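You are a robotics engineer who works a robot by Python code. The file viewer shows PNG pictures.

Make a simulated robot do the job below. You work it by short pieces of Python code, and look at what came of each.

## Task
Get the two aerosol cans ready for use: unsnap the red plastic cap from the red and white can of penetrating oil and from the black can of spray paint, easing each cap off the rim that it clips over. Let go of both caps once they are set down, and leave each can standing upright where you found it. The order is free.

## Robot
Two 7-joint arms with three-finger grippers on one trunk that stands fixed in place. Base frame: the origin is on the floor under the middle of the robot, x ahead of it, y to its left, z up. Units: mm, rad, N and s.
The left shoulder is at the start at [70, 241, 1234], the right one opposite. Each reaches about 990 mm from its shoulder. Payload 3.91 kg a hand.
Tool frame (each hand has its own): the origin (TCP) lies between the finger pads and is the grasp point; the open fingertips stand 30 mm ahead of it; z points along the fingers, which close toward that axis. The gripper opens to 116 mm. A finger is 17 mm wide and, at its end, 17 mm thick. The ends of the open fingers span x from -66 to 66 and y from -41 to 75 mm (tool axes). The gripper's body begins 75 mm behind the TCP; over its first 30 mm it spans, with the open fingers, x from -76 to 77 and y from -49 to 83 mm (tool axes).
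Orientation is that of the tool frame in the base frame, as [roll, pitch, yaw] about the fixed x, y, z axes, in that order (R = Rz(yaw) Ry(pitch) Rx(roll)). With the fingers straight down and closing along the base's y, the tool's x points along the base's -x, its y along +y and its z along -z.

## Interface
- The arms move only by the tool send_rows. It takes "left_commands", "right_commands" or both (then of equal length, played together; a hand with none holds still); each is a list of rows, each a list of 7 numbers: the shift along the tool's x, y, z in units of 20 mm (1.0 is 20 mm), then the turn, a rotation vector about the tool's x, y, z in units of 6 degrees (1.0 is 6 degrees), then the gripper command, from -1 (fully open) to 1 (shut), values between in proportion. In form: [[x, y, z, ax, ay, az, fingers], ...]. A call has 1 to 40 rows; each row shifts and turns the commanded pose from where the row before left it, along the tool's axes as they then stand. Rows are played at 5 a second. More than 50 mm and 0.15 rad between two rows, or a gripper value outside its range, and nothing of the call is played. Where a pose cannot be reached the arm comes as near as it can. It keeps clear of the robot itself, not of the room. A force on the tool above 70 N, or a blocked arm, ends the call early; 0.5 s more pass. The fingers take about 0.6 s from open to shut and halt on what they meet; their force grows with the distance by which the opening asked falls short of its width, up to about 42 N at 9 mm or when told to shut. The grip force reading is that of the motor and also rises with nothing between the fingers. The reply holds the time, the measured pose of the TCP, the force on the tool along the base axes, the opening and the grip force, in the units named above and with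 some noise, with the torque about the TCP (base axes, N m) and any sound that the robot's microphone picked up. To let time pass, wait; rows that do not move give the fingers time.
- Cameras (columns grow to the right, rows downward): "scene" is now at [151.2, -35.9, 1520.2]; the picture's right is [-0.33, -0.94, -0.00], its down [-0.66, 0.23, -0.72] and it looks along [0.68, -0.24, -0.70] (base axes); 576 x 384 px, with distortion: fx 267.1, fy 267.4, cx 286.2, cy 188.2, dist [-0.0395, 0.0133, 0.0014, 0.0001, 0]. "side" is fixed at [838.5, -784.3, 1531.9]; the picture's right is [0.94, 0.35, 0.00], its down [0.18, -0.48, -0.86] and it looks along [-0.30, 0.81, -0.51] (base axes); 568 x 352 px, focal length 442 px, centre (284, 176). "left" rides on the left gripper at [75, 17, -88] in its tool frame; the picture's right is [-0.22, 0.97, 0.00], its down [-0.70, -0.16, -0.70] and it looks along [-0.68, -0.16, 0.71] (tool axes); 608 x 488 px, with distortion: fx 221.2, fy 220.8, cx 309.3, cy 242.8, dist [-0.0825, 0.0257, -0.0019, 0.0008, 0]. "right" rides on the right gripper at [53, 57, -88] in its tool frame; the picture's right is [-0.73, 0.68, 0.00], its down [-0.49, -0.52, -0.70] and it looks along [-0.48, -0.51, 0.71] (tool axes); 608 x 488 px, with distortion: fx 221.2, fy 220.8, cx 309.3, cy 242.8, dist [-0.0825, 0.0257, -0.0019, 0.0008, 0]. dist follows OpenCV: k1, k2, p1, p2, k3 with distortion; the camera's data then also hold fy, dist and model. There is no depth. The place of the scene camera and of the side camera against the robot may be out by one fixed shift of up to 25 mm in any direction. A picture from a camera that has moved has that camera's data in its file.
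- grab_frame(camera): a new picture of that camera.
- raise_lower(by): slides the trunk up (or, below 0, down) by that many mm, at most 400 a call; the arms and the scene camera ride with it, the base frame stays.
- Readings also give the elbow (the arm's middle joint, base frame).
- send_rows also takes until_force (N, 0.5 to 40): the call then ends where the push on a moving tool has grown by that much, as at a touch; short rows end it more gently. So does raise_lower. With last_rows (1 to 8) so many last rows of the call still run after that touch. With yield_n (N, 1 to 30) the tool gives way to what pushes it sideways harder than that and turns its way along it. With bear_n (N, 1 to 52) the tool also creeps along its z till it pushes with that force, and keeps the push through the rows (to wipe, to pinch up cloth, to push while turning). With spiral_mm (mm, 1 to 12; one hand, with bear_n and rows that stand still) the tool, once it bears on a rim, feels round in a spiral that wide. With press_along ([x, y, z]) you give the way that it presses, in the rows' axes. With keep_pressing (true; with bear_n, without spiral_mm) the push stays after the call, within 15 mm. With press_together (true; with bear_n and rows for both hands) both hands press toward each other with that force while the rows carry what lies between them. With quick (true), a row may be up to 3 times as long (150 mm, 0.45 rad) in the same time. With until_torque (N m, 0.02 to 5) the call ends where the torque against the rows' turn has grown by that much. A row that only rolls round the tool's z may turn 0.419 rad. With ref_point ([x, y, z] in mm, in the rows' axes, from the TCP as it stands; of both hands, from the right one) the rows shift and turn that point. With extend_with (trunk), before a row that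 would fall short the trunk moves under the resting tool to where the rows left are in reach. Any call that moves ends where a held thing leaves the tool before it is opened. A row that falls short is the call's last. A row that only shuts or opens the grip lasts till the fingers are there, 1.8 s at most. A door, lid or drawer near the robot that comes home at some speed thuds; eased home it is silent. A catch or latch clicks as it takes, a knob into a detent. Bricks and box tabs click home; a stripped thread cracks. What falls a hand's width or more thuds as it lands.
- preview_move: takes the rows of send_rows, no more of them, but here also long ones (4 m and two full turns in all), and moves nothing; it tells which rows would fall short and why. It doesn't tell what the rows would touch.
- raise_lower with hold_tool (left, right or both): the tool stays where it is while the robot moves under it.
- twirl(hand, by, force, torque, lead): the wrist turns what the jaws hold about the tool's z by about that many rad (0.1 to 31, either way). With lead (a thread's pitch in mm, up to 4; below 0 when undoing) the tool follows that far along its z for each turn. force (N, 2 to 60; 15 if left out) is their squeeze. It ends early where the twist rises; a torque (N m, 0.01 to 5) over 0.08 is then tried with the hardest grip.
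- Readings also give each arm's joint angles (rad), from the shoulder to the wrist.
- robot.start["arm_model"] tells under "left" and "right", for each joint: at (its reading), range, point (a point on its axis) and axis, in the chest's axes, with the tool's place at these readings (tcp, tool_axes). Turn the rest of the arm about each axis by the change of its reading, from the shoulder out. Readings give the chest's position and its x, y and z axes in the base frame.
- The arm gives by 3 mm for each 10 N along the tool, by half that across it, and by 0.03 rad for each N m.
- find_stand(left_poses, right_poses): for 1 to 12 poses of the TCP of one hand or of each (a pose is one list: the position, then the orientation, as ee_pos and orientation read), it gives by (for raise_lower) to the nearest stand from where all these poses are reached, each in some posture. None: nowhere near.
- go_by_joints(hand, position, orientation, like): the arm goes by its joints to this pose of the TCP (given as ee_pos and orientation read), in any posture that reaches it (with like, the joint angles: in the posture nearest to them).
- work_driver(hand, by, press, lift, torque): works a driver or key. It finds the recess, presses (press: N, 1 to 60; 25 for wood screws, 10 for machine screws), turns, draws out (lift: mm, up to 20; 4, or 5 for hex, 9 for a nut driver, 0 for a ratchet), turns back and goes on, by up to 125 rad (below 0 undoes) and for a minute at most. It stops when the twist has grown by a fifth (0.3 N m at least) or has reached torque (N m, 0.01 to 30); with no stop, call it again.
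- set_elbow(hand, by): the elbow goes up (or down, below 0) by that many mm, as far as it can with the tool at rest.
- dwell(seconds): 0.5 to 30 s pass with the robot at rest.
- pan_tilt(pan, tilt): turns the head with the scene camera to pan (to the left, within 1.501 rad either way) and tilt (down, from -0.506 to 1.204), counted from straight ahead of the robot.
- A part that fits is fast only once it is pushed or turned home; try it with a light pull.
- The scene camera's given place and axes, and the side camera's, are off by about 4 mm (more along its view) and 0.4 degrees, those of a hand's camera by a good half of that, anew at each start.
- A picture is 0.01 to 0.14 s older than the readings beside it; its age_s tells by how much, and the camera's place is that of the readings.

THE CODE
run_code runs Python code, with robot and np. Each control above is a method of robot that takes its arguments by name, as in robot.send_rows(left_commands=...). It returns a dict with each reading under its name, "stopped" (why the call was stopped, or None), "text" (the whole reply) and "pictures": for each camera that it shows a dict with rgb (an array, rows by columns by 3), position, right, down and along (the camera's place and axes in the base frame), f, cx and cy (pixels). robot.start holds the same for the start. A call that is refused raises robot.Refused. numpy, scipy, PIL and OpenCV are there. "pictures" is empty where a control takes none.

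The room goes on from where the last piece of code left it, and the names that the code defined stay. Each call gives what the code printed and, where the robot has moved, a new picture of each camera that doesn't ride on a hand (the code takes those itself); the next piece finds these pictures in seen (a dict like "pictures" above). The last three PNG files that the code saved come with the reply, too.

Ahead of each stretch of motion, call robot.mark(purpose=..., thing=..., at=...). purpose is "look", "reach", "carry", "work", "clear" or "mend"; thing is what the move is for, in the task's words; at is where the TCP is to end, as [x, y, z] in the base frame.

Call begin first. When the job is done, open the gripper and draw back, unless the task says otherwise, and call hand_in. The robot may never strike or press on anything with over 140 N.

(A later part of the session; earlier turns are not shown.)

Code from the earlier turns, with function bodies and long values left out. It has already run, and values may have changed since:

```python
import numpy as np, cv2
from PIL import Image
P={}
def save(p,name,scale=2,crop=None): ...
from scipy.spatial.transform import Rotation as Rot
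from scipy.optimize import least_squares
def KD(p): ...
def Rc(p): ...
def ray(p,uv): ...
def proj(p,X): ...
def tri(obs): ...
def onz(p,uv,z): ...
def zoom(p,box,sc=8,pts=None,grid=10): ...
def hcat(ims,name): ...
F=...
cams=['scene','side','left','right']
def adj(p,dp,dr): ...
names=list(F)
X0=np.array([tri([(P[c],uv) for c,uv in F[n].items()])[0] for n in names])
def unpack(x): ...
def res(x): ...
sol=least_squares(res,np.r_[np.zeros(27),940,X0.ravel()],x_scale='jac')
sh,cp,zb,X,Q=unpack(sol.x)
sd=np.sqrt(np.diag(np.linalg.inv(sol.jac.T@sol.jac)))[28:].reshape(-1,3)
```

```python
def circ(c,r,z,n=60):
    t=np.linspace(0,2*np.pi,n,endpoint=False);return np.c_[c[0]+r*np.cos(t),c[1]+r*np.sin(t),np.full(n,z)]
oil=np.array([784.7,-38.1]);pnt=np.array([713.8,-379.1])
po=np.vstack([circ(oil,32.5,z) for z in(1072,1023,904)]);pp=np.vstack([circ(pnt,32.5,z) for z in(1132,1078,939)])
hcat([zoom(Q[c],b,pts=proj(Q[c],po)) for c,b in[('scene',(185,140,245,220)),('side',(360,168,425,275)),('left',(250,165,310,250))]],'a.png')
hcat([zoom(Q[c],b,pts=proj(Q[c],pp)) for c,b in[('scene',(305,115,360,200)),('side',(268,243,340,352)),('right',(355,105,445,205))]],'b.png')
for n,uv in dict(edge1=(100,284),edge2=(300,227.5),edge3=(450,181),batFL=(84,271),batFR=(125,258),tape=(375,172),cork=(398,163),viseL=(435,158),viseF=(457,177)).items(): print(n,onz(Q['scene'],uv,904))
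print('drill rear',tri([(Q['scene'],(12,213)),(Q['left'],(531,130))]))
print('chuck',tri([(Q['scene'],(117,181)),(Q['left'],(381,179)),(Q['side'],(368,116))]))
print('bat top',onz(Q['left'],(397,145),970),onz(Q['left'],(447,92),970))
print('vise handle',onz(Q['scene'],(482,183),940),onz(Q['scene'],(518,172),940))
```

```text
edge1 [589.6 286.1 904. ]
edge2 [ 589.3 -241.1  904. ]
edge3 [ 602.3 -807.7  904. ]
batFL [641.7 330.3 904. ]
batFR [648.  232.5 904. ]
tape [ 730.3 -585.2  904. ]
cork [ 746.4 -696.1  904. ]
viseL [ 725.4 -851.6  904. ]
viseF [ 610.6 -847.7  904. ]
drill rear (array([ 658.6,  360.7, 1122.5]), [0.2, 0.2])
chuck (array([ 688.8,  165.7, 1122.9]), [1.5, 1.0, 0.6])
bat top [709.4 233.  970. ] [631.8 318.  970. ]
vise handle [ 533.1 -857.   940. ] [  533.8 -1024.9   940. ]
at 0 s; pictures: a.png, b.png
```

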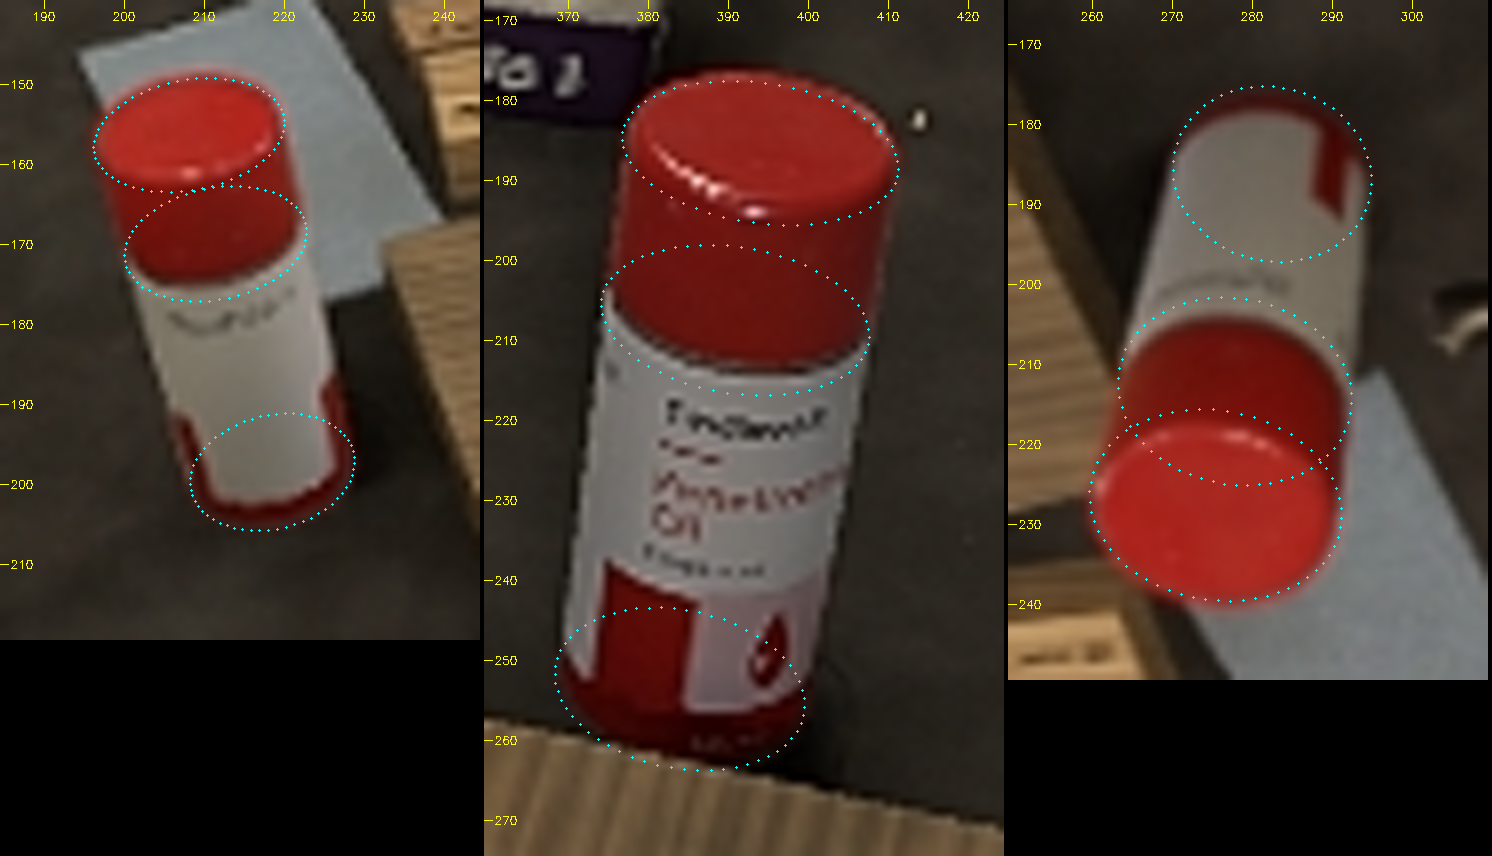

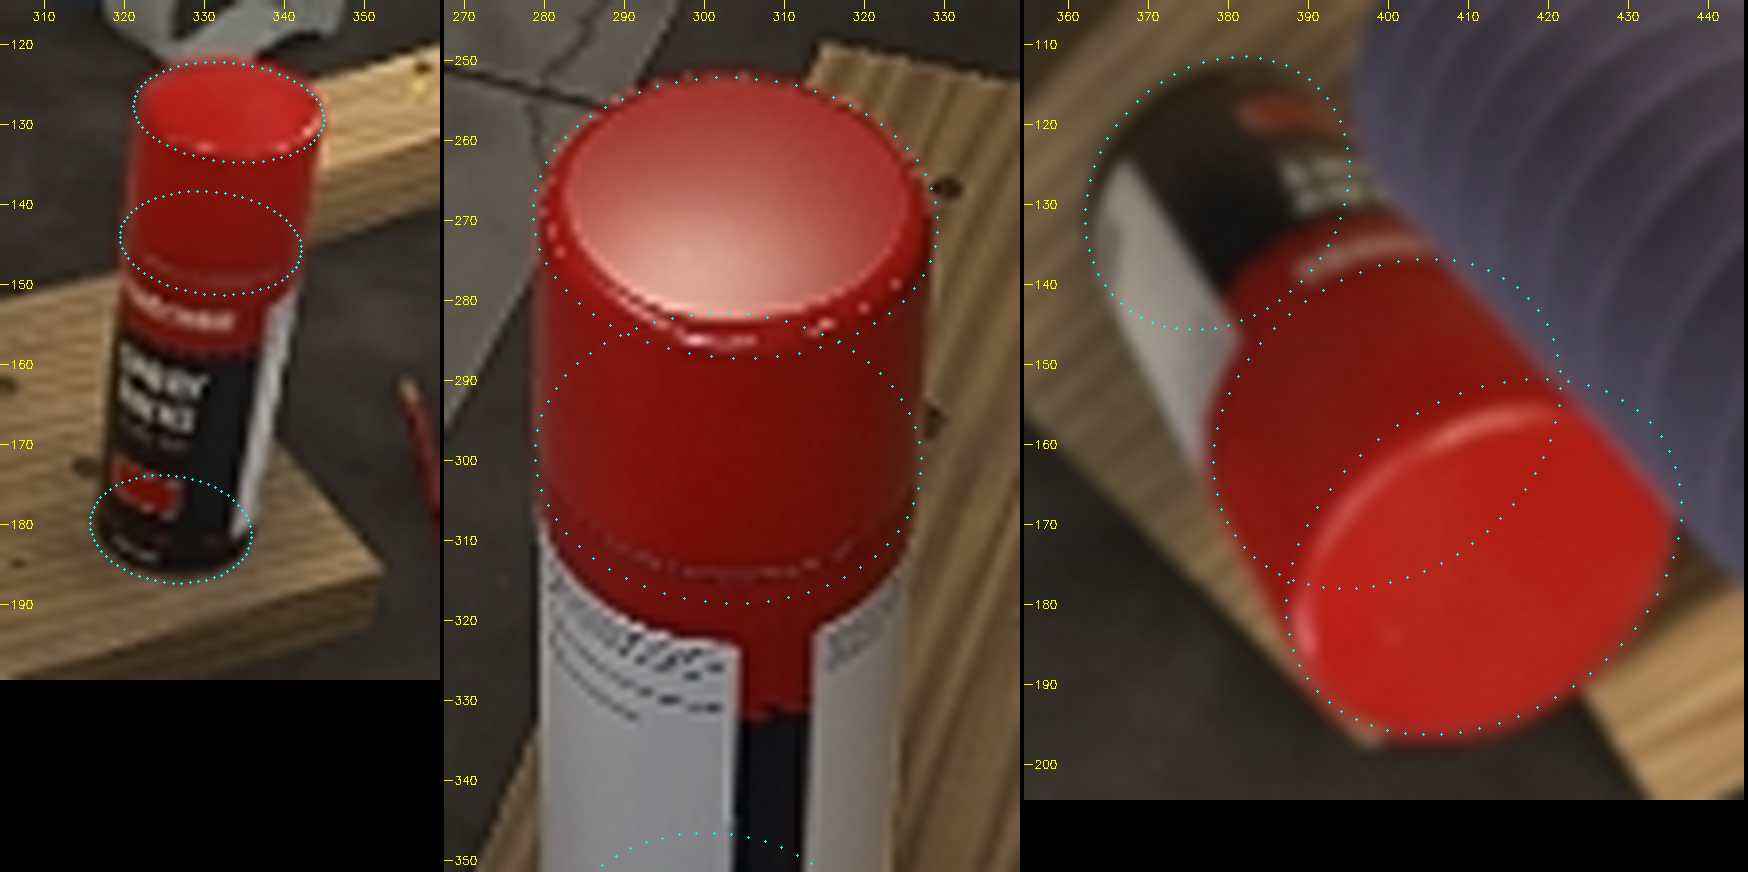

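```python
from scipy.spatial.transform import Slerp
AM=robot.start['arm_model']; last=robot.start
def Rm(o): return Rot.from_euler('xyz',o).as_matrix()
def eul(R): return Rot.from_matrix(R).as_euler('xyz')
def pose(h,r=None):
    r=r or last; return np.array(r[h+'_ee_pos'],float),Rm(r[h+'_orientation'])
def Rside(az,tilt):
    a,t=np.radians([az,tilt]);z=np.array([np.cos(a)*np.cos(t),np.sin(a)*np.cos(t),-np.sin(t)])
    y=np.array([np.sin(a),-np.cos(a),0]);return np.c_[np.cross(y,z),y,z]
def Rdown(yaz):
    a=np.radians(yaz);y=np.array([np.cos(a),np.sin(a),0]);z=np.array([0,0,-1.]);return np.c_[np.cross(y,z),y,z]
def fk(h,q,r=None):
    r=r or last
    m=AM[h];R=np.eye(3);t=np.zeros(3);pts=[]
    for i in range(7):
        a=np.array(m['axis'][i]);a=a/np.linalg.norm(a);p=np.array(m['point'][i])
        pts.append(R@p+t)
        Ri=Rot.from_rotvec(a*(q[i]-m['at'][i])).as_matrix()
        t=R@(p-Ri@p)+t;R=R@Ri
    C=np.array(r['chest axes']).T;c=np.array(r['chest position'])
    return C@(R@np.array(m['tcp'])+t)+c,C@R@np.array(m['tool_axes']).T,np.array(pts)@C.T+c
def ik(h,p,R,q0,w=0.5):
    rg=np.array(AM[h]['range']);q0=np.clip(q0,rg[:,0]+.02,rg[:,1]-.02)
    def f(q):
        a,B,_=fk(h,q);return np.r_[a-p,300*Rot.from_matrix(B@R.T).as_rotvec(),w*(q-q0)]
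    s=least_squares(f,q0,bounds=(rg[:,0],rg[:,1]));return s.x,np.linalg.norm(s.fun[:6])
def pl(p,R): return [float(x) for x in np.r_[p,eul(R)]]
def holdpose(c,z,az,tilt,yoff=13.5,zoff=8):
    R=Rside(az,tilt);return np.r_[c,z]-R@np.array([0,yoff,zoff]),R
Lp=holdpose(pnt,1019,-35,10);Lo=holdpose(oil,972,-8,15)
Rp=(np.r_[pnt,1122],Rdown(88));Ro=(np.r_[oil,1067],Rdown(125))
print(robot.find_stand(left_poses=[pl(*Lp),pl(*Lo)],right_poses=[pl(*Rp),pl(*Ro),pl(Ro[0]+[0,0,60],Ro[1]),pl([760,-180,975],Ro[1])])['text'])
rng=np.random.default_rng(0)
for nm,h,T in[('Lp','left',Lp),('Lo','left',Lo),('Rp','right',Rp),('Ro','right',Ro),('Ro+','right',(Ro[0]+[0,0,60],Ro[1]))]:
    q0=np.array(last[h+'_joint angles'])
    for k in range(6 if h=='left' else 1):
        q,e=ik(h,*T,q0+(rng.normal(size=7)*[.6,.5,.5,.3,1.5,1.5,2] if k else 0));print(nm,q.round(2),round(e,1),fk(h,q)[2][3].round())
hcat([zoom(Q['scene'],(0,0,160,150),6),zoom(Q['scene'],(355,0,475,115),6)],'a.png')
hcat([zoom(Q['side'],(60,0,230,195),6)],'b.png')
```

```text
by: None
Lp [ 1.7  -0.4   0.85  1.06 -0.11  0.83  2.05] 0.0 [ 401.   74. 1257.]
Lp [ 1.7  -0.4   0.85  1.06 -0.11  0.83  2.05] 0.0 [ 401.   74. 1257.]
Lp [ 1.7  -0.4   0.85  1.06 -2.82 -0.82 -0.66] 0.0 [ 401.   74. 1257.]
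Lp [ 1.69 -0.39  0.88  1.06 -0.12  0.83  2.02] 0.0 [ 403.   78. 1252.]
Lp [ 1.7  -0.4   0.85  1.06 -2.82 -0.82 -0.66] 0.0 [ 401.   74. 1257.]
Lp [ 1.7  -0.4   0.85  1.06 -0.11  0.83  2.05] 0.0 [ 401.   74. 1257.]
Lo [ 1.93 -0.04  0.54  1.57 -0.06  1.17  2.22] 0.0 [ 425.  209. 1337.]
Lo [ 2.15 -0.4  -0.02  1.49  2.86 -0.58  0.8 ] 119.4 [ 373.   98. 1394.]
Lo [ 0.97 -0.19  2.57  0.03  2.86  0.98  3.  ] 255.0 [ 382.  153. 1054.]
Lo [ 2.07 -0.4   0.2   1.57  0.11  1.03  2.7 ] 0.0 [ 382.   91. 1368.]
Lo [ 2.07 -0.4   0.2   1.57  0.11  1.03  2.7 ] 0.0 [ 382.   91. 1368.]
Lo [ 2.12 -0.4   0.04  1.58 -0.25  0.82 -3.  ] 75.4 [ 376.   96. 1386.]
Rp [1.96 0.78 1.19 1.18 1.23 1.93 2.89] 0.0 [ 336. -480. 1332.]
Ro [1.74 0.02 1.29 0.6  1.28 1.89 2.48] 0.0 [ 437. -217. 1287.]
Ro+ [ 1.81 -0.03  1.27  0.5   1.29  2.01  2.37] 0.0 [ 430. -199. 1313.]
at 0 s; pictures: scene, side, a.png, b.png
```

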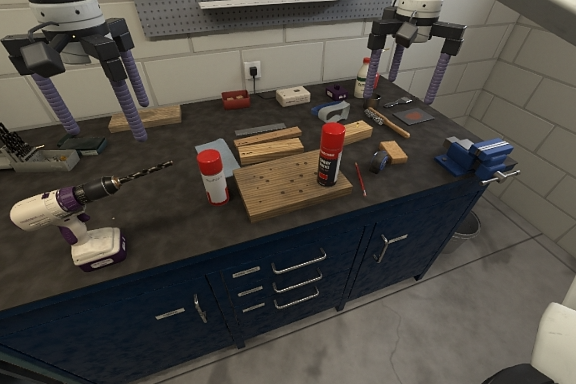

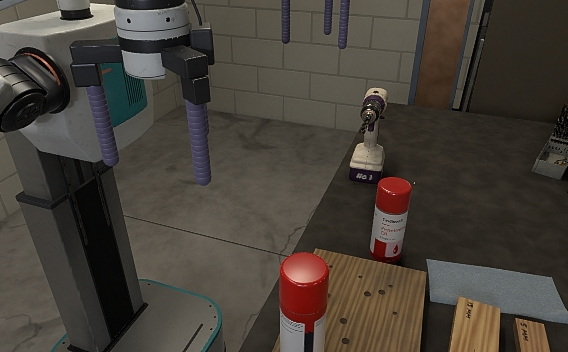

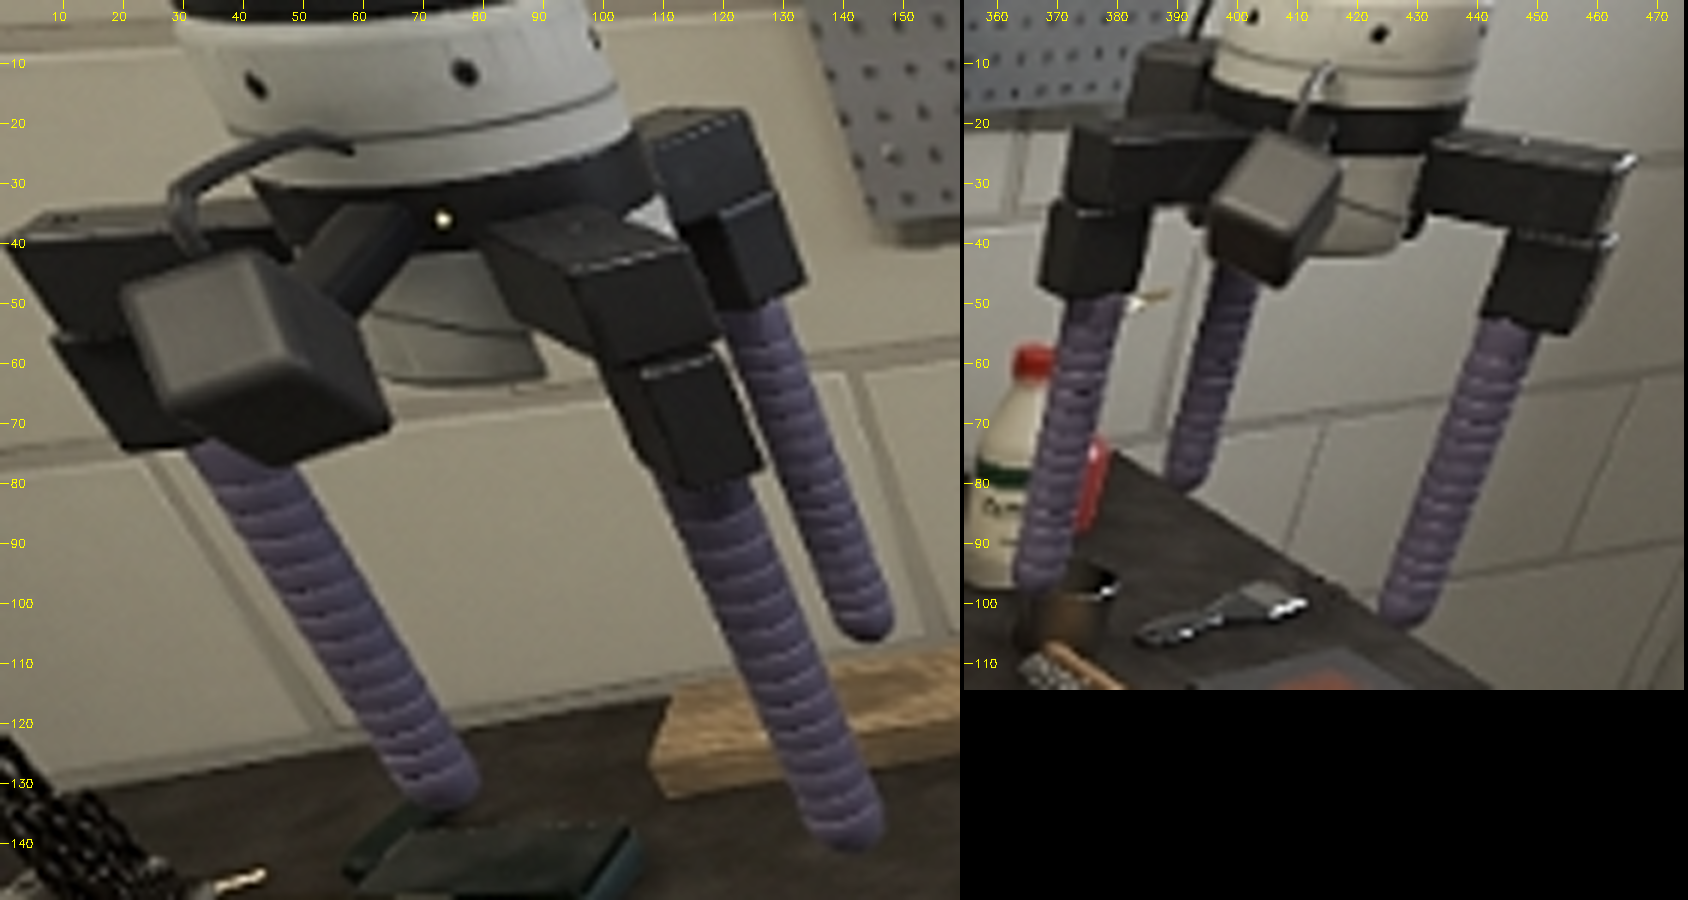

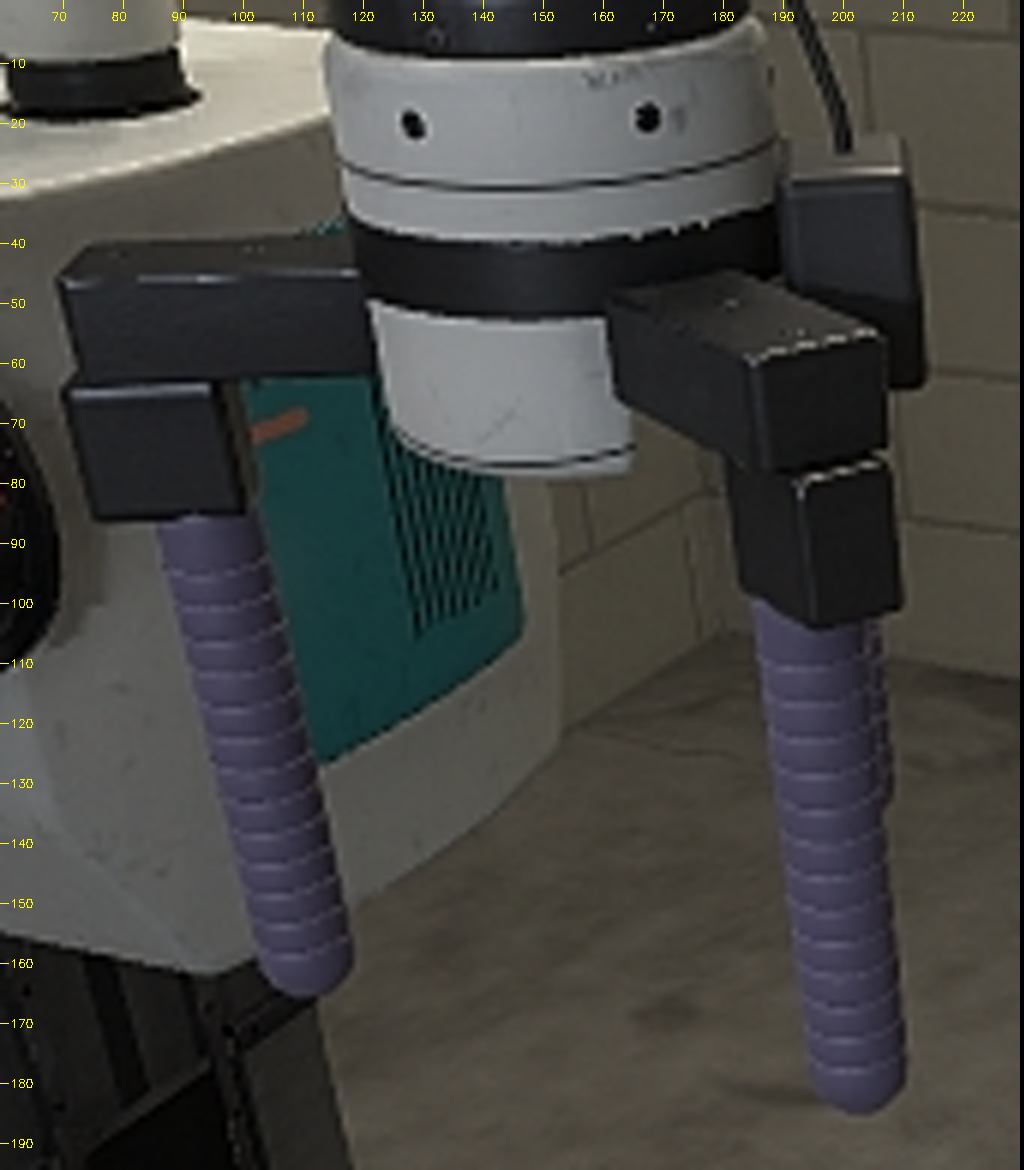

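```python
for nm,T in [('Lp',Lp),('Lp45',holdpose(pnt,1019,-45,10)),('Lp55',holdpose(pnt,1019,-55,10)),('Lo',Lo),('Lo20',holdpose(oil,972,-20,15))]:
    print(nm,robot.find_stand(left_poses=[pl(*T)])['text'])
for nm,T in [('Rp',Rp),('Rp+',(Rp[0]+[0,0,70],Rp[1])),('Ro',Ro),('Ro+30',(Ro[0]+[0,0,30],Ro[1])),('Ro+',(Ro[0]+[0,0,60],Ro[1])),('set',([760,-180,975],Ro[1])),('set2',([710,-180,975],Ro[1])),('set3',([660,-600,945],Rp[1]))]:
    print(nm,robot.find_stand(right_poses=[pl(*T)])['text'])
```

```text
Lp by: -100.0
Lp45 by: -100.0
Lp55 by: -100.0
Lo by: 0.0
Lo20 by: 0.0
Rp by: 0.0
Rp+ by: 0.0
Ro by: None
Ro+30 by: None
Ro+ by: None
set by: 0.0
set2 by: 0.0
set3 by: 0.0
at 0 s; pictures: scene, side
```

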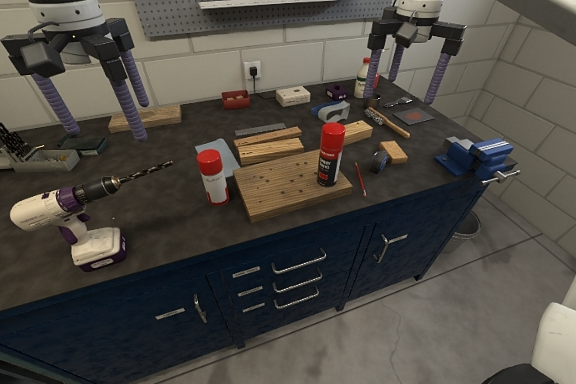

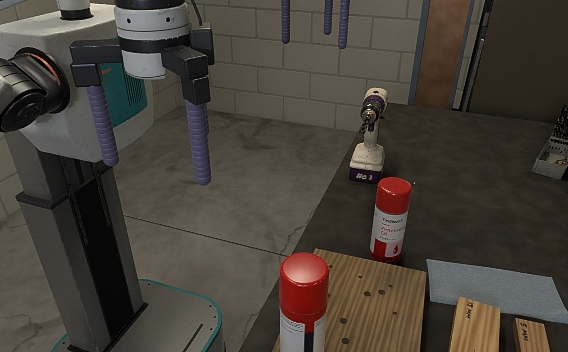

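```python
def gcmd(w): return float(np.clip(1-2*w/116,-1,1))
def rows_from(poses,grips):
    out=[]
    for (p0,R0),(p1,R1),g in zip(poses[:-1],poses[1:],grips):
        out.append([float(x) for x in np.r_[R0.T@(np.array(p1)-p0)/20,np.degrees(Rot.from_matrix(R0.T@R1).as_rotvec())/6,g]])
    return out
def lin(A,B,n=None,step=35,ang=.12):
    d=np.linalg.norm(np.array(B[0])-A[0]);rv=Rot.from_matrix(A[1].T@B[1]).as_rotvec()
    n=n or max(1,int(np.ceil(max(d/step,np.linalg.norm(rv)/ang))))
    return [(np.array(A[0])+(np.array(B[0])-A[0])*s,A[1]@Rot.from_rotvec(rv*s).as_matrix()) for s in np.arange(1,n+1)/n]
def prev(h,*Ts):
    ps=[pose(h)]+list(Ts)
    ps=[(np.array(p,float),R) for p,R in ps]
    return robot.preview_move(**{h+'_commands':rows_from(ps,[-1]*len(ps))})
up=lambda T,d:(np.array(T[0])+[0,0,d],T[1])
back=lambda T,d:(np.array(T[0])-T[1][:,2]*d,T[1])
r=prev('right',up(Ro,70),up(Ro,35),Ro);print(r['text']);print(r.keys())
r=prev('right',up(Rp,70),Rp);print(r['text'])
r=prev('left',back(Lp,100),Lp);print(r['text'])
r=prev('left',back(Lo,150),Lo);print(r['text'])
```

```text
every row is in reach
dict_keys(['stopped', 'text', 'every row is in reach', 'pictures'])
every row is in reach
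every row is in reach
every row is in reach
at 0 s; pictures: scene, side
```

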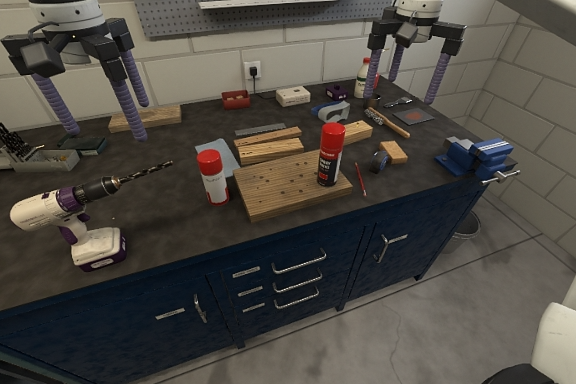

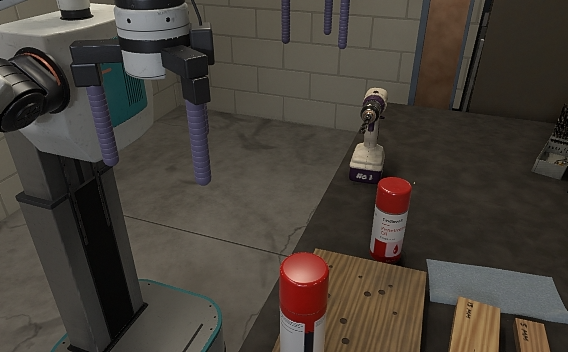

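```python
def handpts(h,p,R,w=116):
    r=w/2+8.5;S=[]
    for a in np.radians([90,210,330]):
        u=np.array([np.cos(a),np.sin(a),0])
        for z in np.linspace(21.5,-70,12):S.append(np.r_[u*r+[0,0,z],9])
        S.append(np.r_[u*(r+2)+[0,0,-88],17])
        for k in(45,60,72):S.append(np.r_[u*k+[0,0,-110],17])
    S.append([0,0,-105,30])
    for z in(-140,-170,-200,-230):S.append([0,0,z,48])
    c=np.array([75,17,-88.]) if h=='left' else np.array([53,57,-88.]);al=np.array([-.68,-.16,.71]) if h=='left' else np.array([-.48,-.51,.71])
    S.append(np.r_[c-al*13,21])
    S=np.array(S,float);return np.c_[S[:,:3]@R.T+p,S[:,3]]
def dseg(X,a,b):
    a=np.array(a,float);b=np.array(b,float);t=np.clip((X-a)@(b-a)/((b-a)@(b-a)),0,1);return np.linalg.norm(X-a-t[:,None]*(b-a),axis=1)
def dbox(X,lo,hi): return np.linalg.norm(np.maximum(0,np.maximum(lo-X,X-hi)),axis=1)
def dcyl(X,c,r,z0,z1): return np.hypot(np.maximum(0,np.linalg.norm(X[:,:2]-c,axis=1)-r),np.maximum(0,np.maximum(z0-X[:,2],X[:,2]-z1)))
OBS={'bit':lambda X:dseg(X,[699,44,1137],[689,166,1125])-6,'drill':lambda X:dseg(X,[685,195,1123],[660,340,1120])-36,
'bat':lambda X:dbox(X,np.array([625,225,900]),np.array([725,340,1100])),'bench':lambda X:dbox(X,np.array([588,-1200,0]),np.array([1300,1200,904])),
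'board':lambda X:dbox(X,np.array([653,-449,900]),np.array([884,-104,939])),'oil':lambda X:dcyl(X,oil,32,904,1075),'paint':lambda X:dcyl(X,pnt,32.5,939,1135)}
def clear(h,ps,w=116):
    o={}
    for i,(p,R) in enumerate(ps):
        S=handpts(h,p,R,w[i] if hasattr(w,'__len__') else w)
        for k,f in OBS.items():
            d=float((f(S[:,:3])-S[:,3]).min())
            if k not in o or d<o[k][0]:o[k]=(round(d),i)
    return o
def hh(L,wl,R_,wr):
    A=handpts('left',*L,wl);B=handpts('right',*R_,wr)
    return round(float((np.linalg.norm(A[:,None,:3]-B[None,:,:3],axis=2)-A[:,None,3]-B[None,:,3]).min()),1)
Lp=holdpose(pnt,1017,-35,10)
Lpre=back(Lp,100)
q0=np.array(last['left_joint angles'])
for g in ([1.9,-.1,.8,1.5,-.1,1,2],[1.6,0,1.2,1.5,-.3,1.1,1.7]):
    q1,e=ik('left',*Lpre,np.array(g));print(q1,e,Lpre[0])
    ps=[fk('left',q0+(q1-q0)*s)[:2] for s in np.linspace(0,1,11)]
    for p,R in ps:print(p.round(),R[:,2].round(2),R[:,0].round(2),hh((p,R),116,pose('right'),116))
    print(clear('left',ps))
print(clear('left',[Lp]),hh(Lp,92,Rp,90),clear('left',[Lo],104),hh(Lo,92,Ro,90),clear('right',[Ro],90))
```

```text
[ 1.881 -0.265  0.877  1.537 -0.202  1.137  2.025] 0.00032582973464995255 [ 634.419 -307.036 1035.754]
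[ 583.   79. 1334.] [ 0. -0. -1.] [-1. -0. -0.] 367.0
[ 613.   17. 1283.] [ 0.06 -0.14 -0.99] [-0.98 -0.19 -0.04] 307.7
[ 638.  -43. 1235.] [ 0.13 -0.28 -0.95] [-0.93 -0.38 -0.02] 252.3
[ 658. -100. 1193.] [ 0.21 -0.4  -0.89] [-0.84 -0.54  0.04] 209.1
[ 671. -153. 1157.] [ 0.29 -0.51 -0.81] [-0.73 -0.66  0.16] 178.1
[ 678. -200. 1126.] [ 0.37 -0.6  -0.71] [-0.6  -0.74  0.31] 153.5
[ 680. -240. 1101.] [ 0.46 -0.66 -0.6 ] [-0.45 -0.75  0.48] 133.2
[ 676. -271. 1081.] [ 0.54 -0.69 -0.47] [-0.3  -0.69  0.66] 125.2
[ 667. -293. 1065.] [ 0.63 -0.69 -0.36] [-0.14 -0.55  0.82] 125.9
[ 653. -305. 1050.] [ 0.72 -0.65 -0.25] [ 0.01 -0.35  0.94] 134.0
[ 634. -307. 1036.] [ 0.81 -0.56 -0.17] [ 0.14 -0.1   0.98] 150.5
{'bit': (90, 2), 'drill': (147, 1), 'bat': (203, 1), 'bench': (62, 10), 'board': (27, 10), 'oil': (102, 4), 'paint': (16, 8)}
[ 1.598 -0.092  1.154  1.537 -0.337  1.153  1.644] 0.0001681262587331824 [ 634.419 -307.036 1035.754]
[ 583.   79. 1334.] [ 0. -0. -1.] [-1. -0. -0.] 367.0
[ 612.   11. 1274.] [ 0.04 -0.16 -0.99] [-0.99 -0.14 -0.02] 308.2
[ 633.  -56. 1220.] [ 0.09 -0.32 -0.94] [-0.96 -0.28  0.01] 247.2
[ 646. -119. 1174.] [ 0.14 -0.47 -0.87] [-0.91 -0.41  0.08] 200.4
[ 653. -178. 1138.] [ 0.2  -0.6  -0.78] [-0.83 -0.52  0.19] 168.5
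[ 655. -229. 1110.] [ 0.27 -0.71 -0.66] [-0.73 -0.59  0.34] 145.5
[ 654. -270. 1090.] [ 0.36 -0.77 -0.52] [-0.59 -0.62  0.51] 136.3
[ 651. -299. 1076.] [ 0.46 -0.8  -0.39] [-0.43 -0.59  0.69] 130.2
[ 647. -315. 1065.] [ 0.57 -0.77 -0.28] [-0.24 -0.49  0.84] 128.4
[ 642. -317. 1053.] [ 0.69 -0.69 -0.2 ] [-0.04 -0.32  0.95] 134.3
[ 634. -307. 1036.] [ 0.81 -0.56 -0.17] [ 0.14 -0.1   0.98] 150.5
{'bit': (87, 2), 'drill': (144, 1), 'bat': (200, 1), 'bench': (62, 10), 'board': (27, 10), 'oil': (117, 3), 'paint': (12, 8)}
{'bit': (281, 0), 'drill': (376, 0), 'bat': (420, 0), 'bench': (45, 0), 'board': (10, 0), 'oil': (222, 0), 'paint': (5, 0)} 12.3 {'bit': (54, 0), 'drill': (128, 0), 'bat': (177, 0), 'bench': (5, 0), 'board': (25, 0), 'oil': (3, 0), 'paint': (254, 0)} -3.5 {'bit': (41, 0), 'drill': (138, 0), 'bat': (202, 0), 'bench': (132, 0), 'board': (99, 0), 'oil': (12, 0), 'paint': (233, 0)}
at 0 s; pictures: none, as the robot has not moved
```

```python
Rp=(np.r_[pnt,1122],Rdown(118));Ro=(np.r_[oil,1067],Rdown(147))
print(hh(Lp,92,Rp,90),hh(Lo,92,Ro,86),clear('right',[Ro],90))
Lpre=back(Lp,150)
q1,e=ik('left',*Lpre,np.array([1.7,-.05,1.05,1.7,-.3,1.2,1.8]));print(q1,e,Lpre[0])
ps=[fk('left',q0+(q1-q0)*s)[:2] for s in np.linspace(0,1,21)]
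cl=clear('left',ps);print(cl)
def show(r):
    global last
    last=r;print(r['text'])
if min(v[0] for v in cl.values())>30:
    robot.mark(purpose='reach',thing='black can of spray paint',at=[float(x) for x in Lp[0]])
    show(robot.go_by_joints(hand='left',position=[float(x) for x in Lpre[0]],orientation=[float(x) for x in eul(Lpre[1])],like=[float(x) for x in q1]))
    def gf(c): return robot.grab_frame(camera=c)['pictures'][c]
    L1=gf('left')
    pp=np.vstack([circ(pnt,32.5,z) for z in(1132,1084,939)])
    hcat([zoom(L1,(0,0,608,488),2,proj(L1,pp),50)],'a.png')
```

```text
13.4 4.5 {'bit': (41, 0), 'drill': (152, 0), 'bat': (220, 0), 'bench': (132, 0), 'board': (98, 0), 'oil': (12, 0), 'paint': (231, 0)}
[ 1.756 -0.084  1.046  1.728 -0.33   1.29   1.75 ] 0.00019458375391377905 [ 594.084 -278.793 1044.436]
{'bit': (90, 4), 'drill': (143, 2), 'bat': (198, 2), 'bench': (71, 20), 'board': (45, 20), 'oil': (107, 7), 'paint': (47, 15)}
time: 7.5
left_ee_pos: [593.3, -278.4, 1044.1]
left_orientation: [3.136, -1.392, -0.602]
left_wrist_force: [0.4, 0.7, 0.0]
left_moment: [0.01, 0.01, 0.0]
left_gripper_width: 115.8
left_grip_force: 0.0
left_joint angles: [1.749, -0.07, 1.061, 1.751, -0.337, 1.309, 1.723]
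left_elbow: [433.5, 187.8, 1284.0]
right_ee_pos: [570.1, -425.8, 1315.8]
right_orientation: [3.139, 0.0, 3.141]
right_wrist_force: [-0.6, -0.1, -0.5]
right_moment: [0.0, 0.03, -0.04]
right_gripper_width: 116.0
right_grip_force: 0.1
right_joint angles: [2.519, 0.995, 1.012, 1.456, 1.087, 2.424, 2.606]
right_elbow: [215.0, -535.9, 1408.0]
trunk travel left (down, up): [-771.0, 69.0]
chest position: [6.2, -3.0, 1234.8]
chest axes: [[1.0, 0.0, -0.0039], [0.0, 1.0, 0.0023], [0.0039, -0.0023, 1.0]]
head pan, tilt: [-0.337, 0.764]
at 8 s; pictures: scene, side, a.png
```

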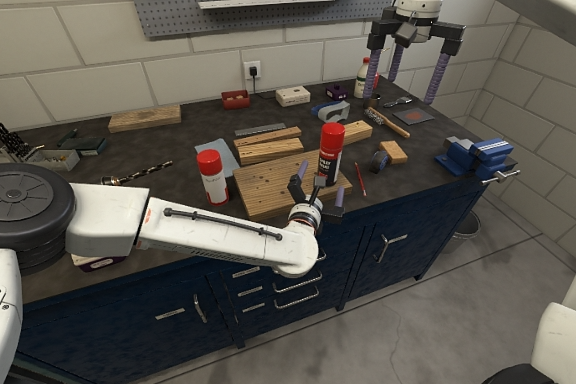

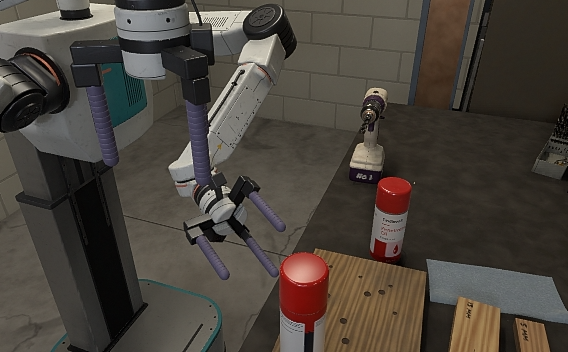

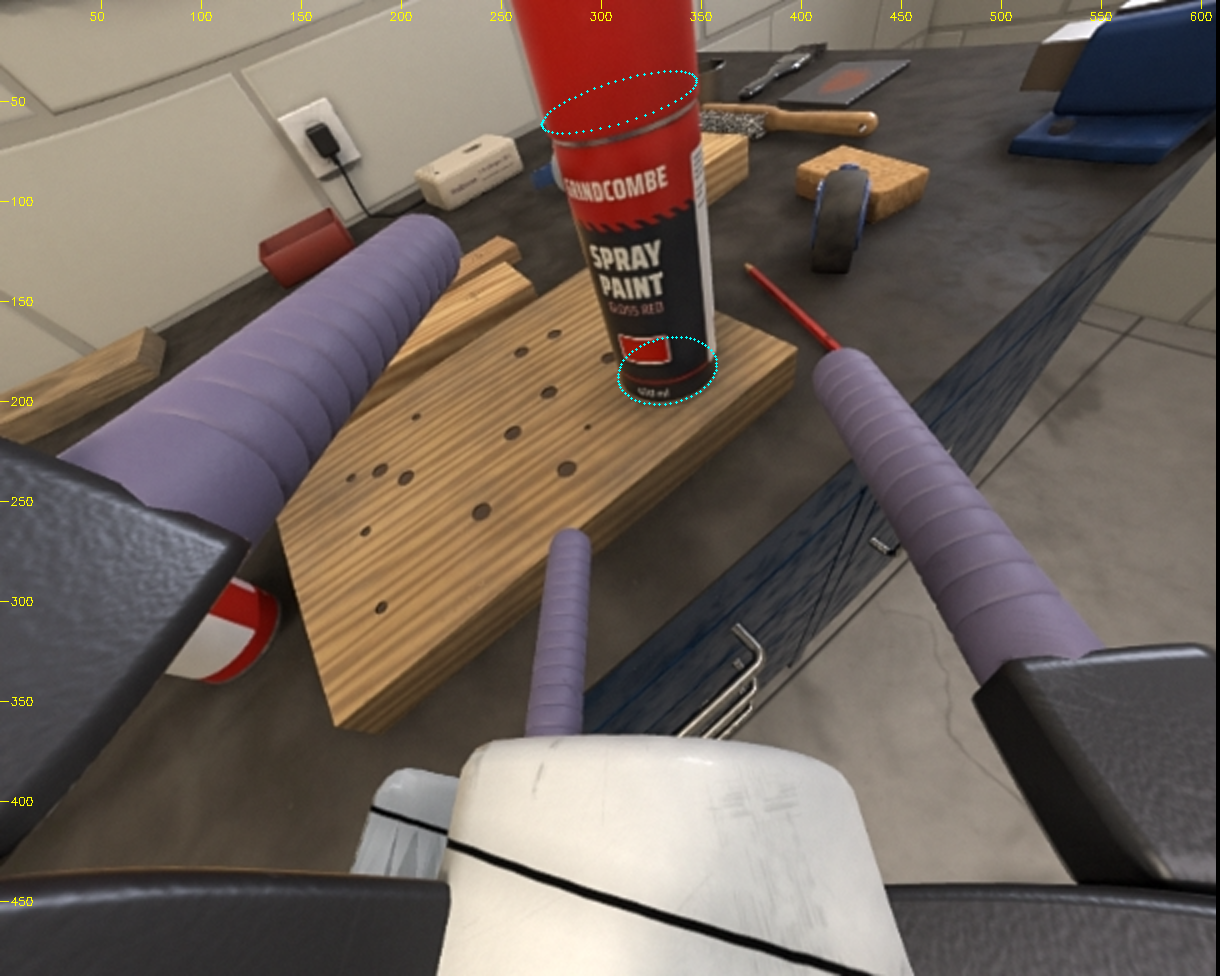

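```python
def blob(p,uv,r=6):
    g=cv2.cvtColor(np.asarray(p['rgb']).astype(np.uint8),cv2.COLOR_RGB2GRAY).astype(float)
    u,v=uv
    for _ in range(3):
        x0,y0=int(round(u))-r,int(round(v))-r;w=g[y0:y0+2*r+1,x0:x0+2*r+1]
        th=(w.min()+np.percentile(w,75))/2;m=np.clip(th-w,0,8);yy,xx=np.mgrid[:w.shape[0],:w.shape[1]]
        u,v=x0+(m*xx).sum()/m.sum(),y0+(m*yy).sum()/m.sum()
    return (round(u,1),round(v,1))
for n,uv in dict(h1=(381,607),h2=(366,531),h3=(406,478),h4=(380,470),h5=(351,478),h6=(416,417),h7=(482,512),h8=(513,433),h9=(549,392),h10=(567,468)).items():
    F[n]['L1']=blob(L1,(uv[0]/2-.5,uv[1]/2-.5))
F['hcFL']['L1']=(167,361.8);F['hcBL']['L1']=(138,259);F['hcFR']['L1']=(398,173.8)
F['pencil_tip']['L1']=(372,131.5)
V={c:(c,P[c]) for c in cams};V['L1']=('left',L1)
def corr(c,p,x=None):
    x=sol.x if x is None else x
    i=cams.index(c);e=x[3:27].reshape(4,6)[i];M=Rc(p).T
    return adj(p,M@e[:3]+(x[:3] if i<2 else 0),M@e[3:])
def BA():
    global sol,Q,XP
    names=list(F);vs=list(V);nv=len(vs)
    X0=np.array([tri([(V[c][1],uv) for c,uv in F[n].items()])[0] for n in names])
    def un(x):
        ve=x[28:28+6*nv].reshape(-1,6)
        return {v:adj(corr(*V[v],x),ve[i,:3],ve[i,3:]) for i,v in enumerate(vs)},ve,x[28+6*nv:].reshape(-1,3)
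    def res(x):
        Q,ve,X=un(x);cp=x[3:27].reshape(4,6);r=[x[:3]/14,(ve[:,:3]/.5).ravel(),(ve[:,3:]/.0015).ravel()]
        for i in range(4):
            k=1 if i<2 else .55
            r+=[cp[i,:3]/(np.array([2.3,2.3,4])*k),cp[i,3:]/(0.0045*k)]
        for n,Xi in zip(names,X):
            sg=.25 if n[0]=='h' and n[1]!='c' else .7
            if n=='bit': sg=2
            for c,uv in F[n].items(): r.append((proj(Q[c],Xi)[0]-uv)/sg)
            if n[0]=='h': r.append([(Xi[2]-x[27])/.3])
        return np.concatenate(r)
    sol=least_squares(res,np.r_[np.zeros(27),940,np.zeros(6*nv),X0.ravel()],x_scale='jac')
    Q,ve,X=un(sol.x);XP=dict(zip(names,X));print(sol.cost,sol.x[:3],sol.x[27]);print(sol.x[3:27].reshape(4,6))
    for n in('oil','paint','cloth1','cloth2','bit','hcFL'):print(n,XP[n].round(1))
BA()
pnt=XP['paint'][:2].copy();oil=XP['oil'][:2].copy();zb=sol.x[27]
pp=np.vstack([circ(pnt,32.5,z) for z in(1100,1083,1020,zb)]+[circ(oil,31.5,904)])
hcat([zoom(Q['L1'],(240,0,380,220),5,proj(Q['L1'],pp)),zoom(Q['L1'],(70,270,210,380),5,proj(Q['L1'],pp))],'a.png')
```

```text
282.20838749264675 [ 3.777 -8.589 -5.748] 936.3705099717686
[[ 0.869 -1.325 -3.503  0.003  0.003  0.001]
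 [ 0.501  1.401  4.189  0.    -0.004 -0.002]
 [ 0.675  0.465 -2.802  0.002 -0.002  0.006]
 [-0.06   0.861  3.339 -0.002 -0.     0.   ]]
oil [ 785.8  -39.3 1073.1]
paint [ 715.  -380.8 1132.8]
cloth1 [869.7 -23.8 901.7]
cloth2 [1108.     6.7  903.4]
bit [ 700.5   43.  1135.7]
hcFL [ 654.6 -112.3  936.4]
at 8 s; pictures: a.png
```

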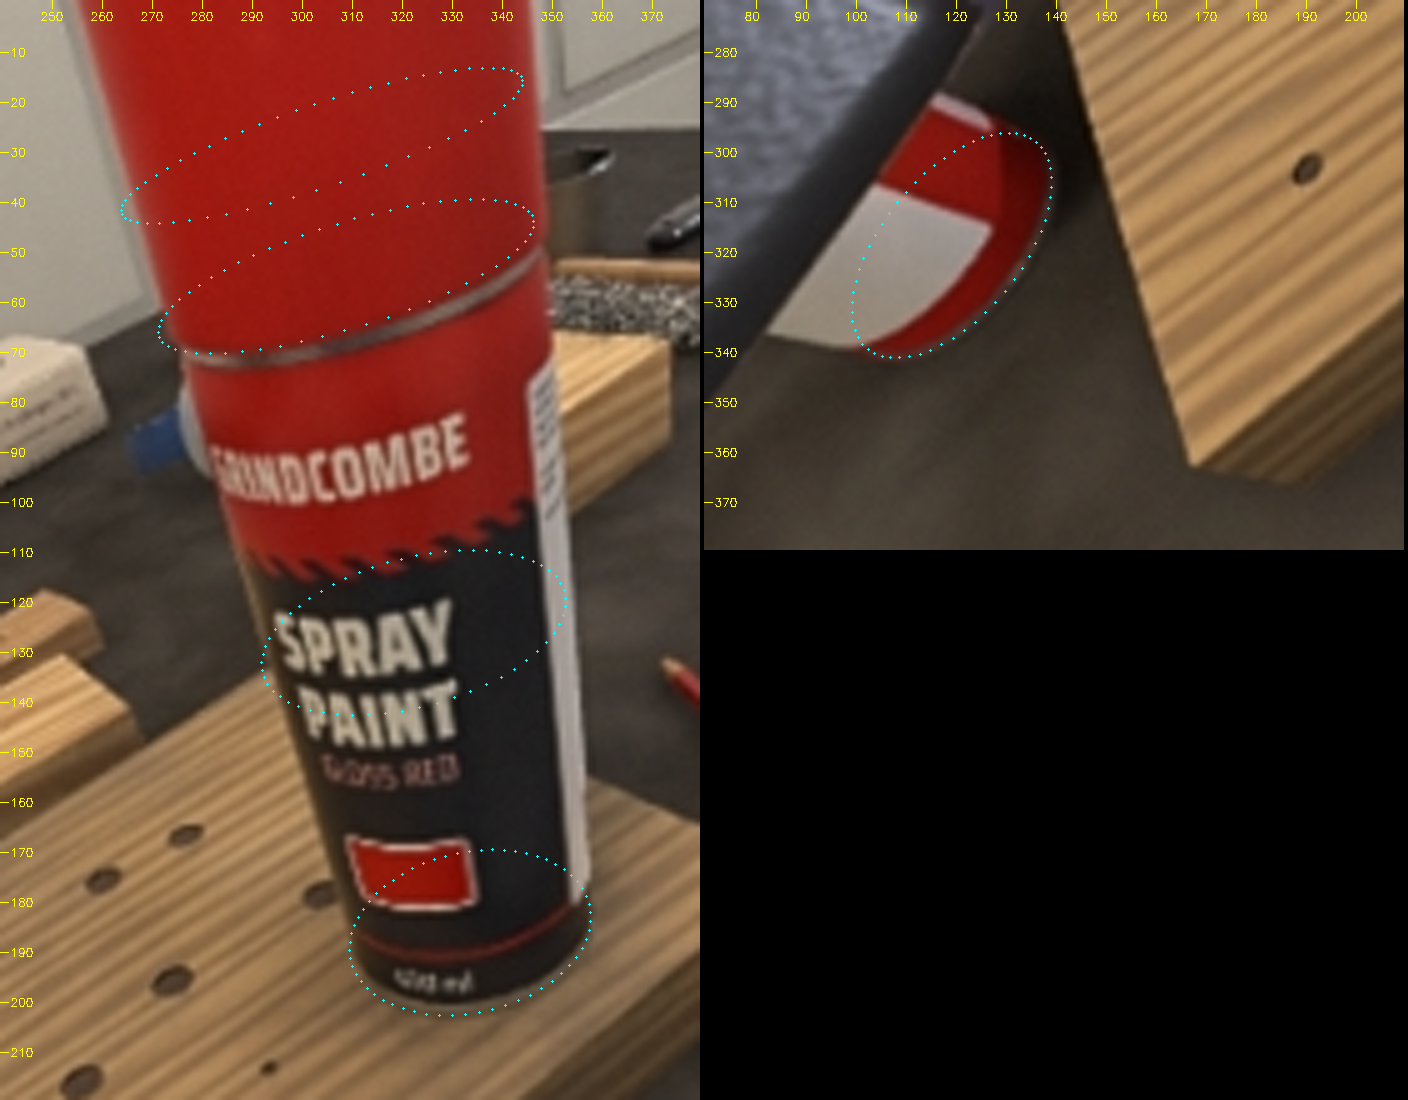

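```python
for n in F:
    if 'L1' in F[n]: print(n,F[n]['L1'],(proj(Q['L1'],XP[n])[0]-F[n]['L1']).round(1))
hcat([zoom(L1,(130,160,310,320),7,[F[n]['L1'] for n in F if 'L1' in F[n]])],'a.png')
```

```text
h1 (np.float64(190.0), np.float64(303.4)) [0.1 0.1]
h2 (np.float64(182.3), np.float64(265.3)) [0.1 0.3]
h3 (np.float64(202.5), np.float64(238.5)) [0.1 0.1]
h4 (np.float64(189.5), np.float64(234.7)) [0.2 0.4]
h5 (np.float64(175.0), np.float64(238.5)) [0.  0.5]
h6 (np.float64(207.5), np.float64(208.0)) [0.1 0.4]
h7 (np.float64(240.2), np.float64(255.4)) [ 0.1 -0. ]
h8 (np.float64(255.8), np.float64(216.0)) [-0.1  0. ]
h9 (np.float64(273.9), np.float64(195.6)) [-0.1  0.1]
h10 (np.float64(282.9), np.float64(234.0)) [-0.1 -0.2]
hcFL (167, 361.8) [0.3 0.4]
hcBL (138, 259) [ -4.1 -13.4]
hcFR (398, 173.8) [ 0.3 -0.8]
pencil_tip (372, 131.5) [-0.3 -0.3]
at 8 s; pictures: a.png
```

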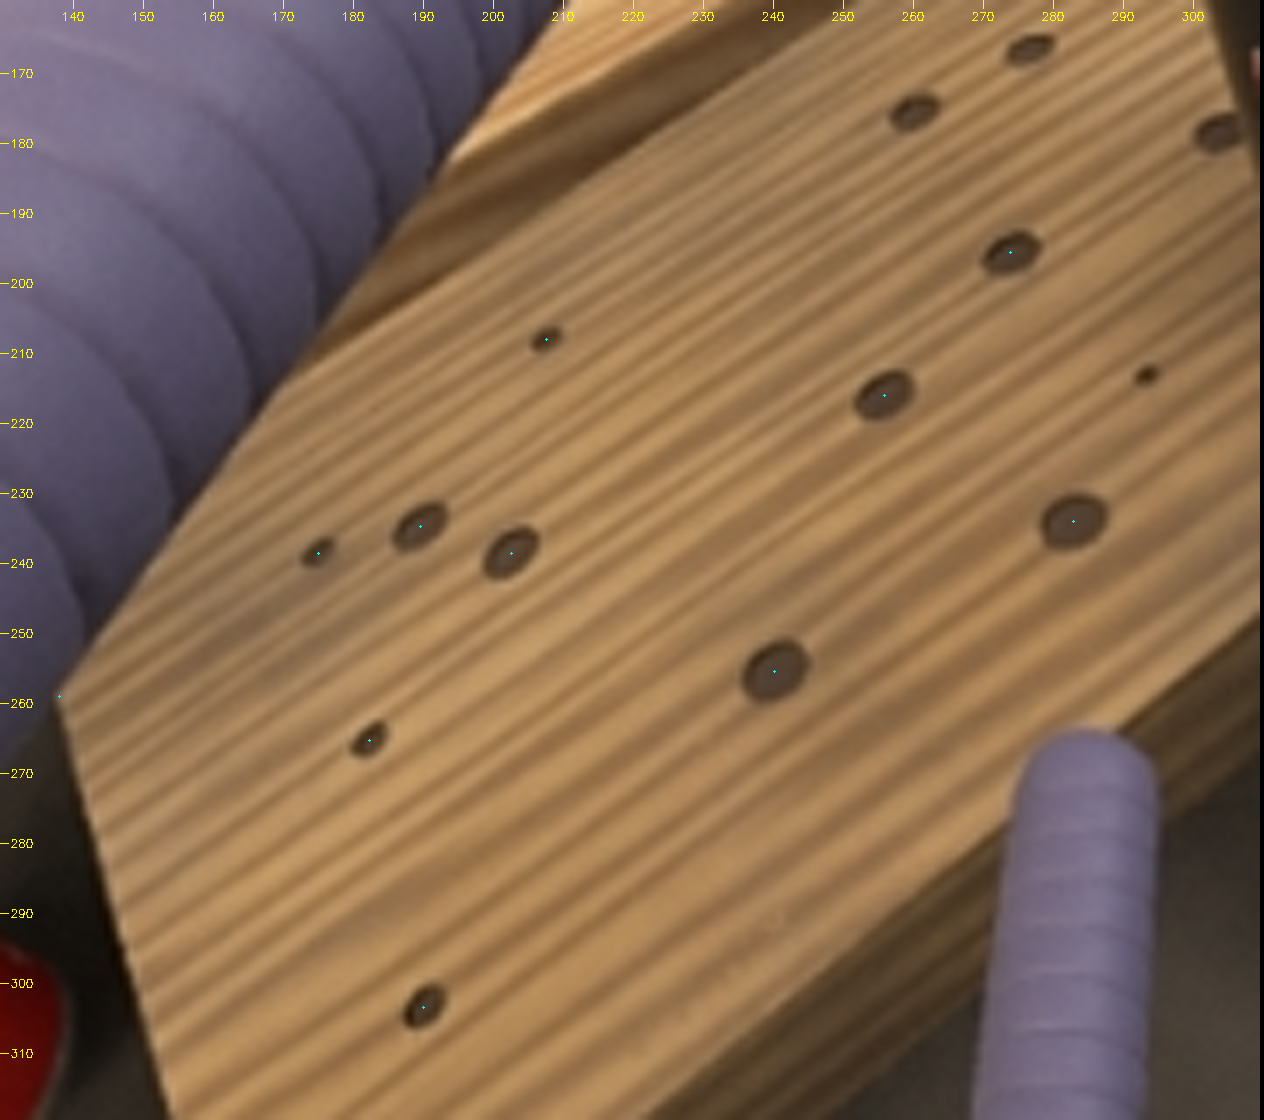

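```python
del F['hcBL']['L1'];BA()
pnt=XP['paint'][:2].copy();oil=XP['oil'][:2].copy();zb=sol.x[27]
pp=np.vstack([circ(pnt,32,z) for z in(1100,1083,1020,zb)]+[circ(oil,31.5,903)])
hcat([zoom(Q['L1'],(240,0,380,220),5,proj(Q['L1'],pp)),zoom(Q['L1'],(70,270,210,380),5,proj(Q['L1'],pp))],'a.png')
def sph(p,c,r,n=50):
    d=c-p['position'];D=np.linalg.norm(d);d/=D;a=np.cross(d,[0,0,1.]);a/=np.linalg.norm(a);b=np.cross(d,a)
    t=np.linspace(0,2*np.pi,n)[:,None];return c-d*r*r/D+r*np.sqrt(1-r*r/D/D)*(np.cos(t)*a+np.sin(t)*b)
def tips(T,w=116):return [T[0]+T[1]@np.array([(w/2+8.5)*np.cos(a),(w/2+8.5)*np.sin(a),21.5]) for a in np.radians([90,210,330])]
for v,T,nm in[('L1',pose('left'),'b.png'),('right',pose('right',robot.start),'c.png')]:
    ims=[]
    for c in tips(T):
        u=proj(Q[v],c)[0].astype(int);ims.append(zoom(Q[v],(u[0]-32,u[1]-32,u[0]+32,u[1]+32),8,proj(Q[v],sph(Q[v],c,8.5))))
    hcat(ims,nm)
```

```text
11.980492281809964 [ 2.719 -9.217 -3.506] 936.0880993825327
[[ 0.898 -0.804 -2.461  0.003  0.002  0.001]
 [ 0.575  0.851  2.997 -0.002 -0.002 -0.002]
 [ 0.051 -0.596 -2.972  0.001 -0.     0.002]
 [-0.04   0.671  3.188 -0.003 -0.001  0.001]]
oil [ 786.1  -39.2 1072.9]
paint [ 714.5 -381.  1133.3]
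cloth1 [870.5 -23.6 900.6]
cloth2 [1110.2    7.4  901.7]
bit [ 700.2   43.1 1135.6]
hcFL [ 654.3 -112.8  936.1]
at 8 s; pictures: a.png, b.png, c.png
```

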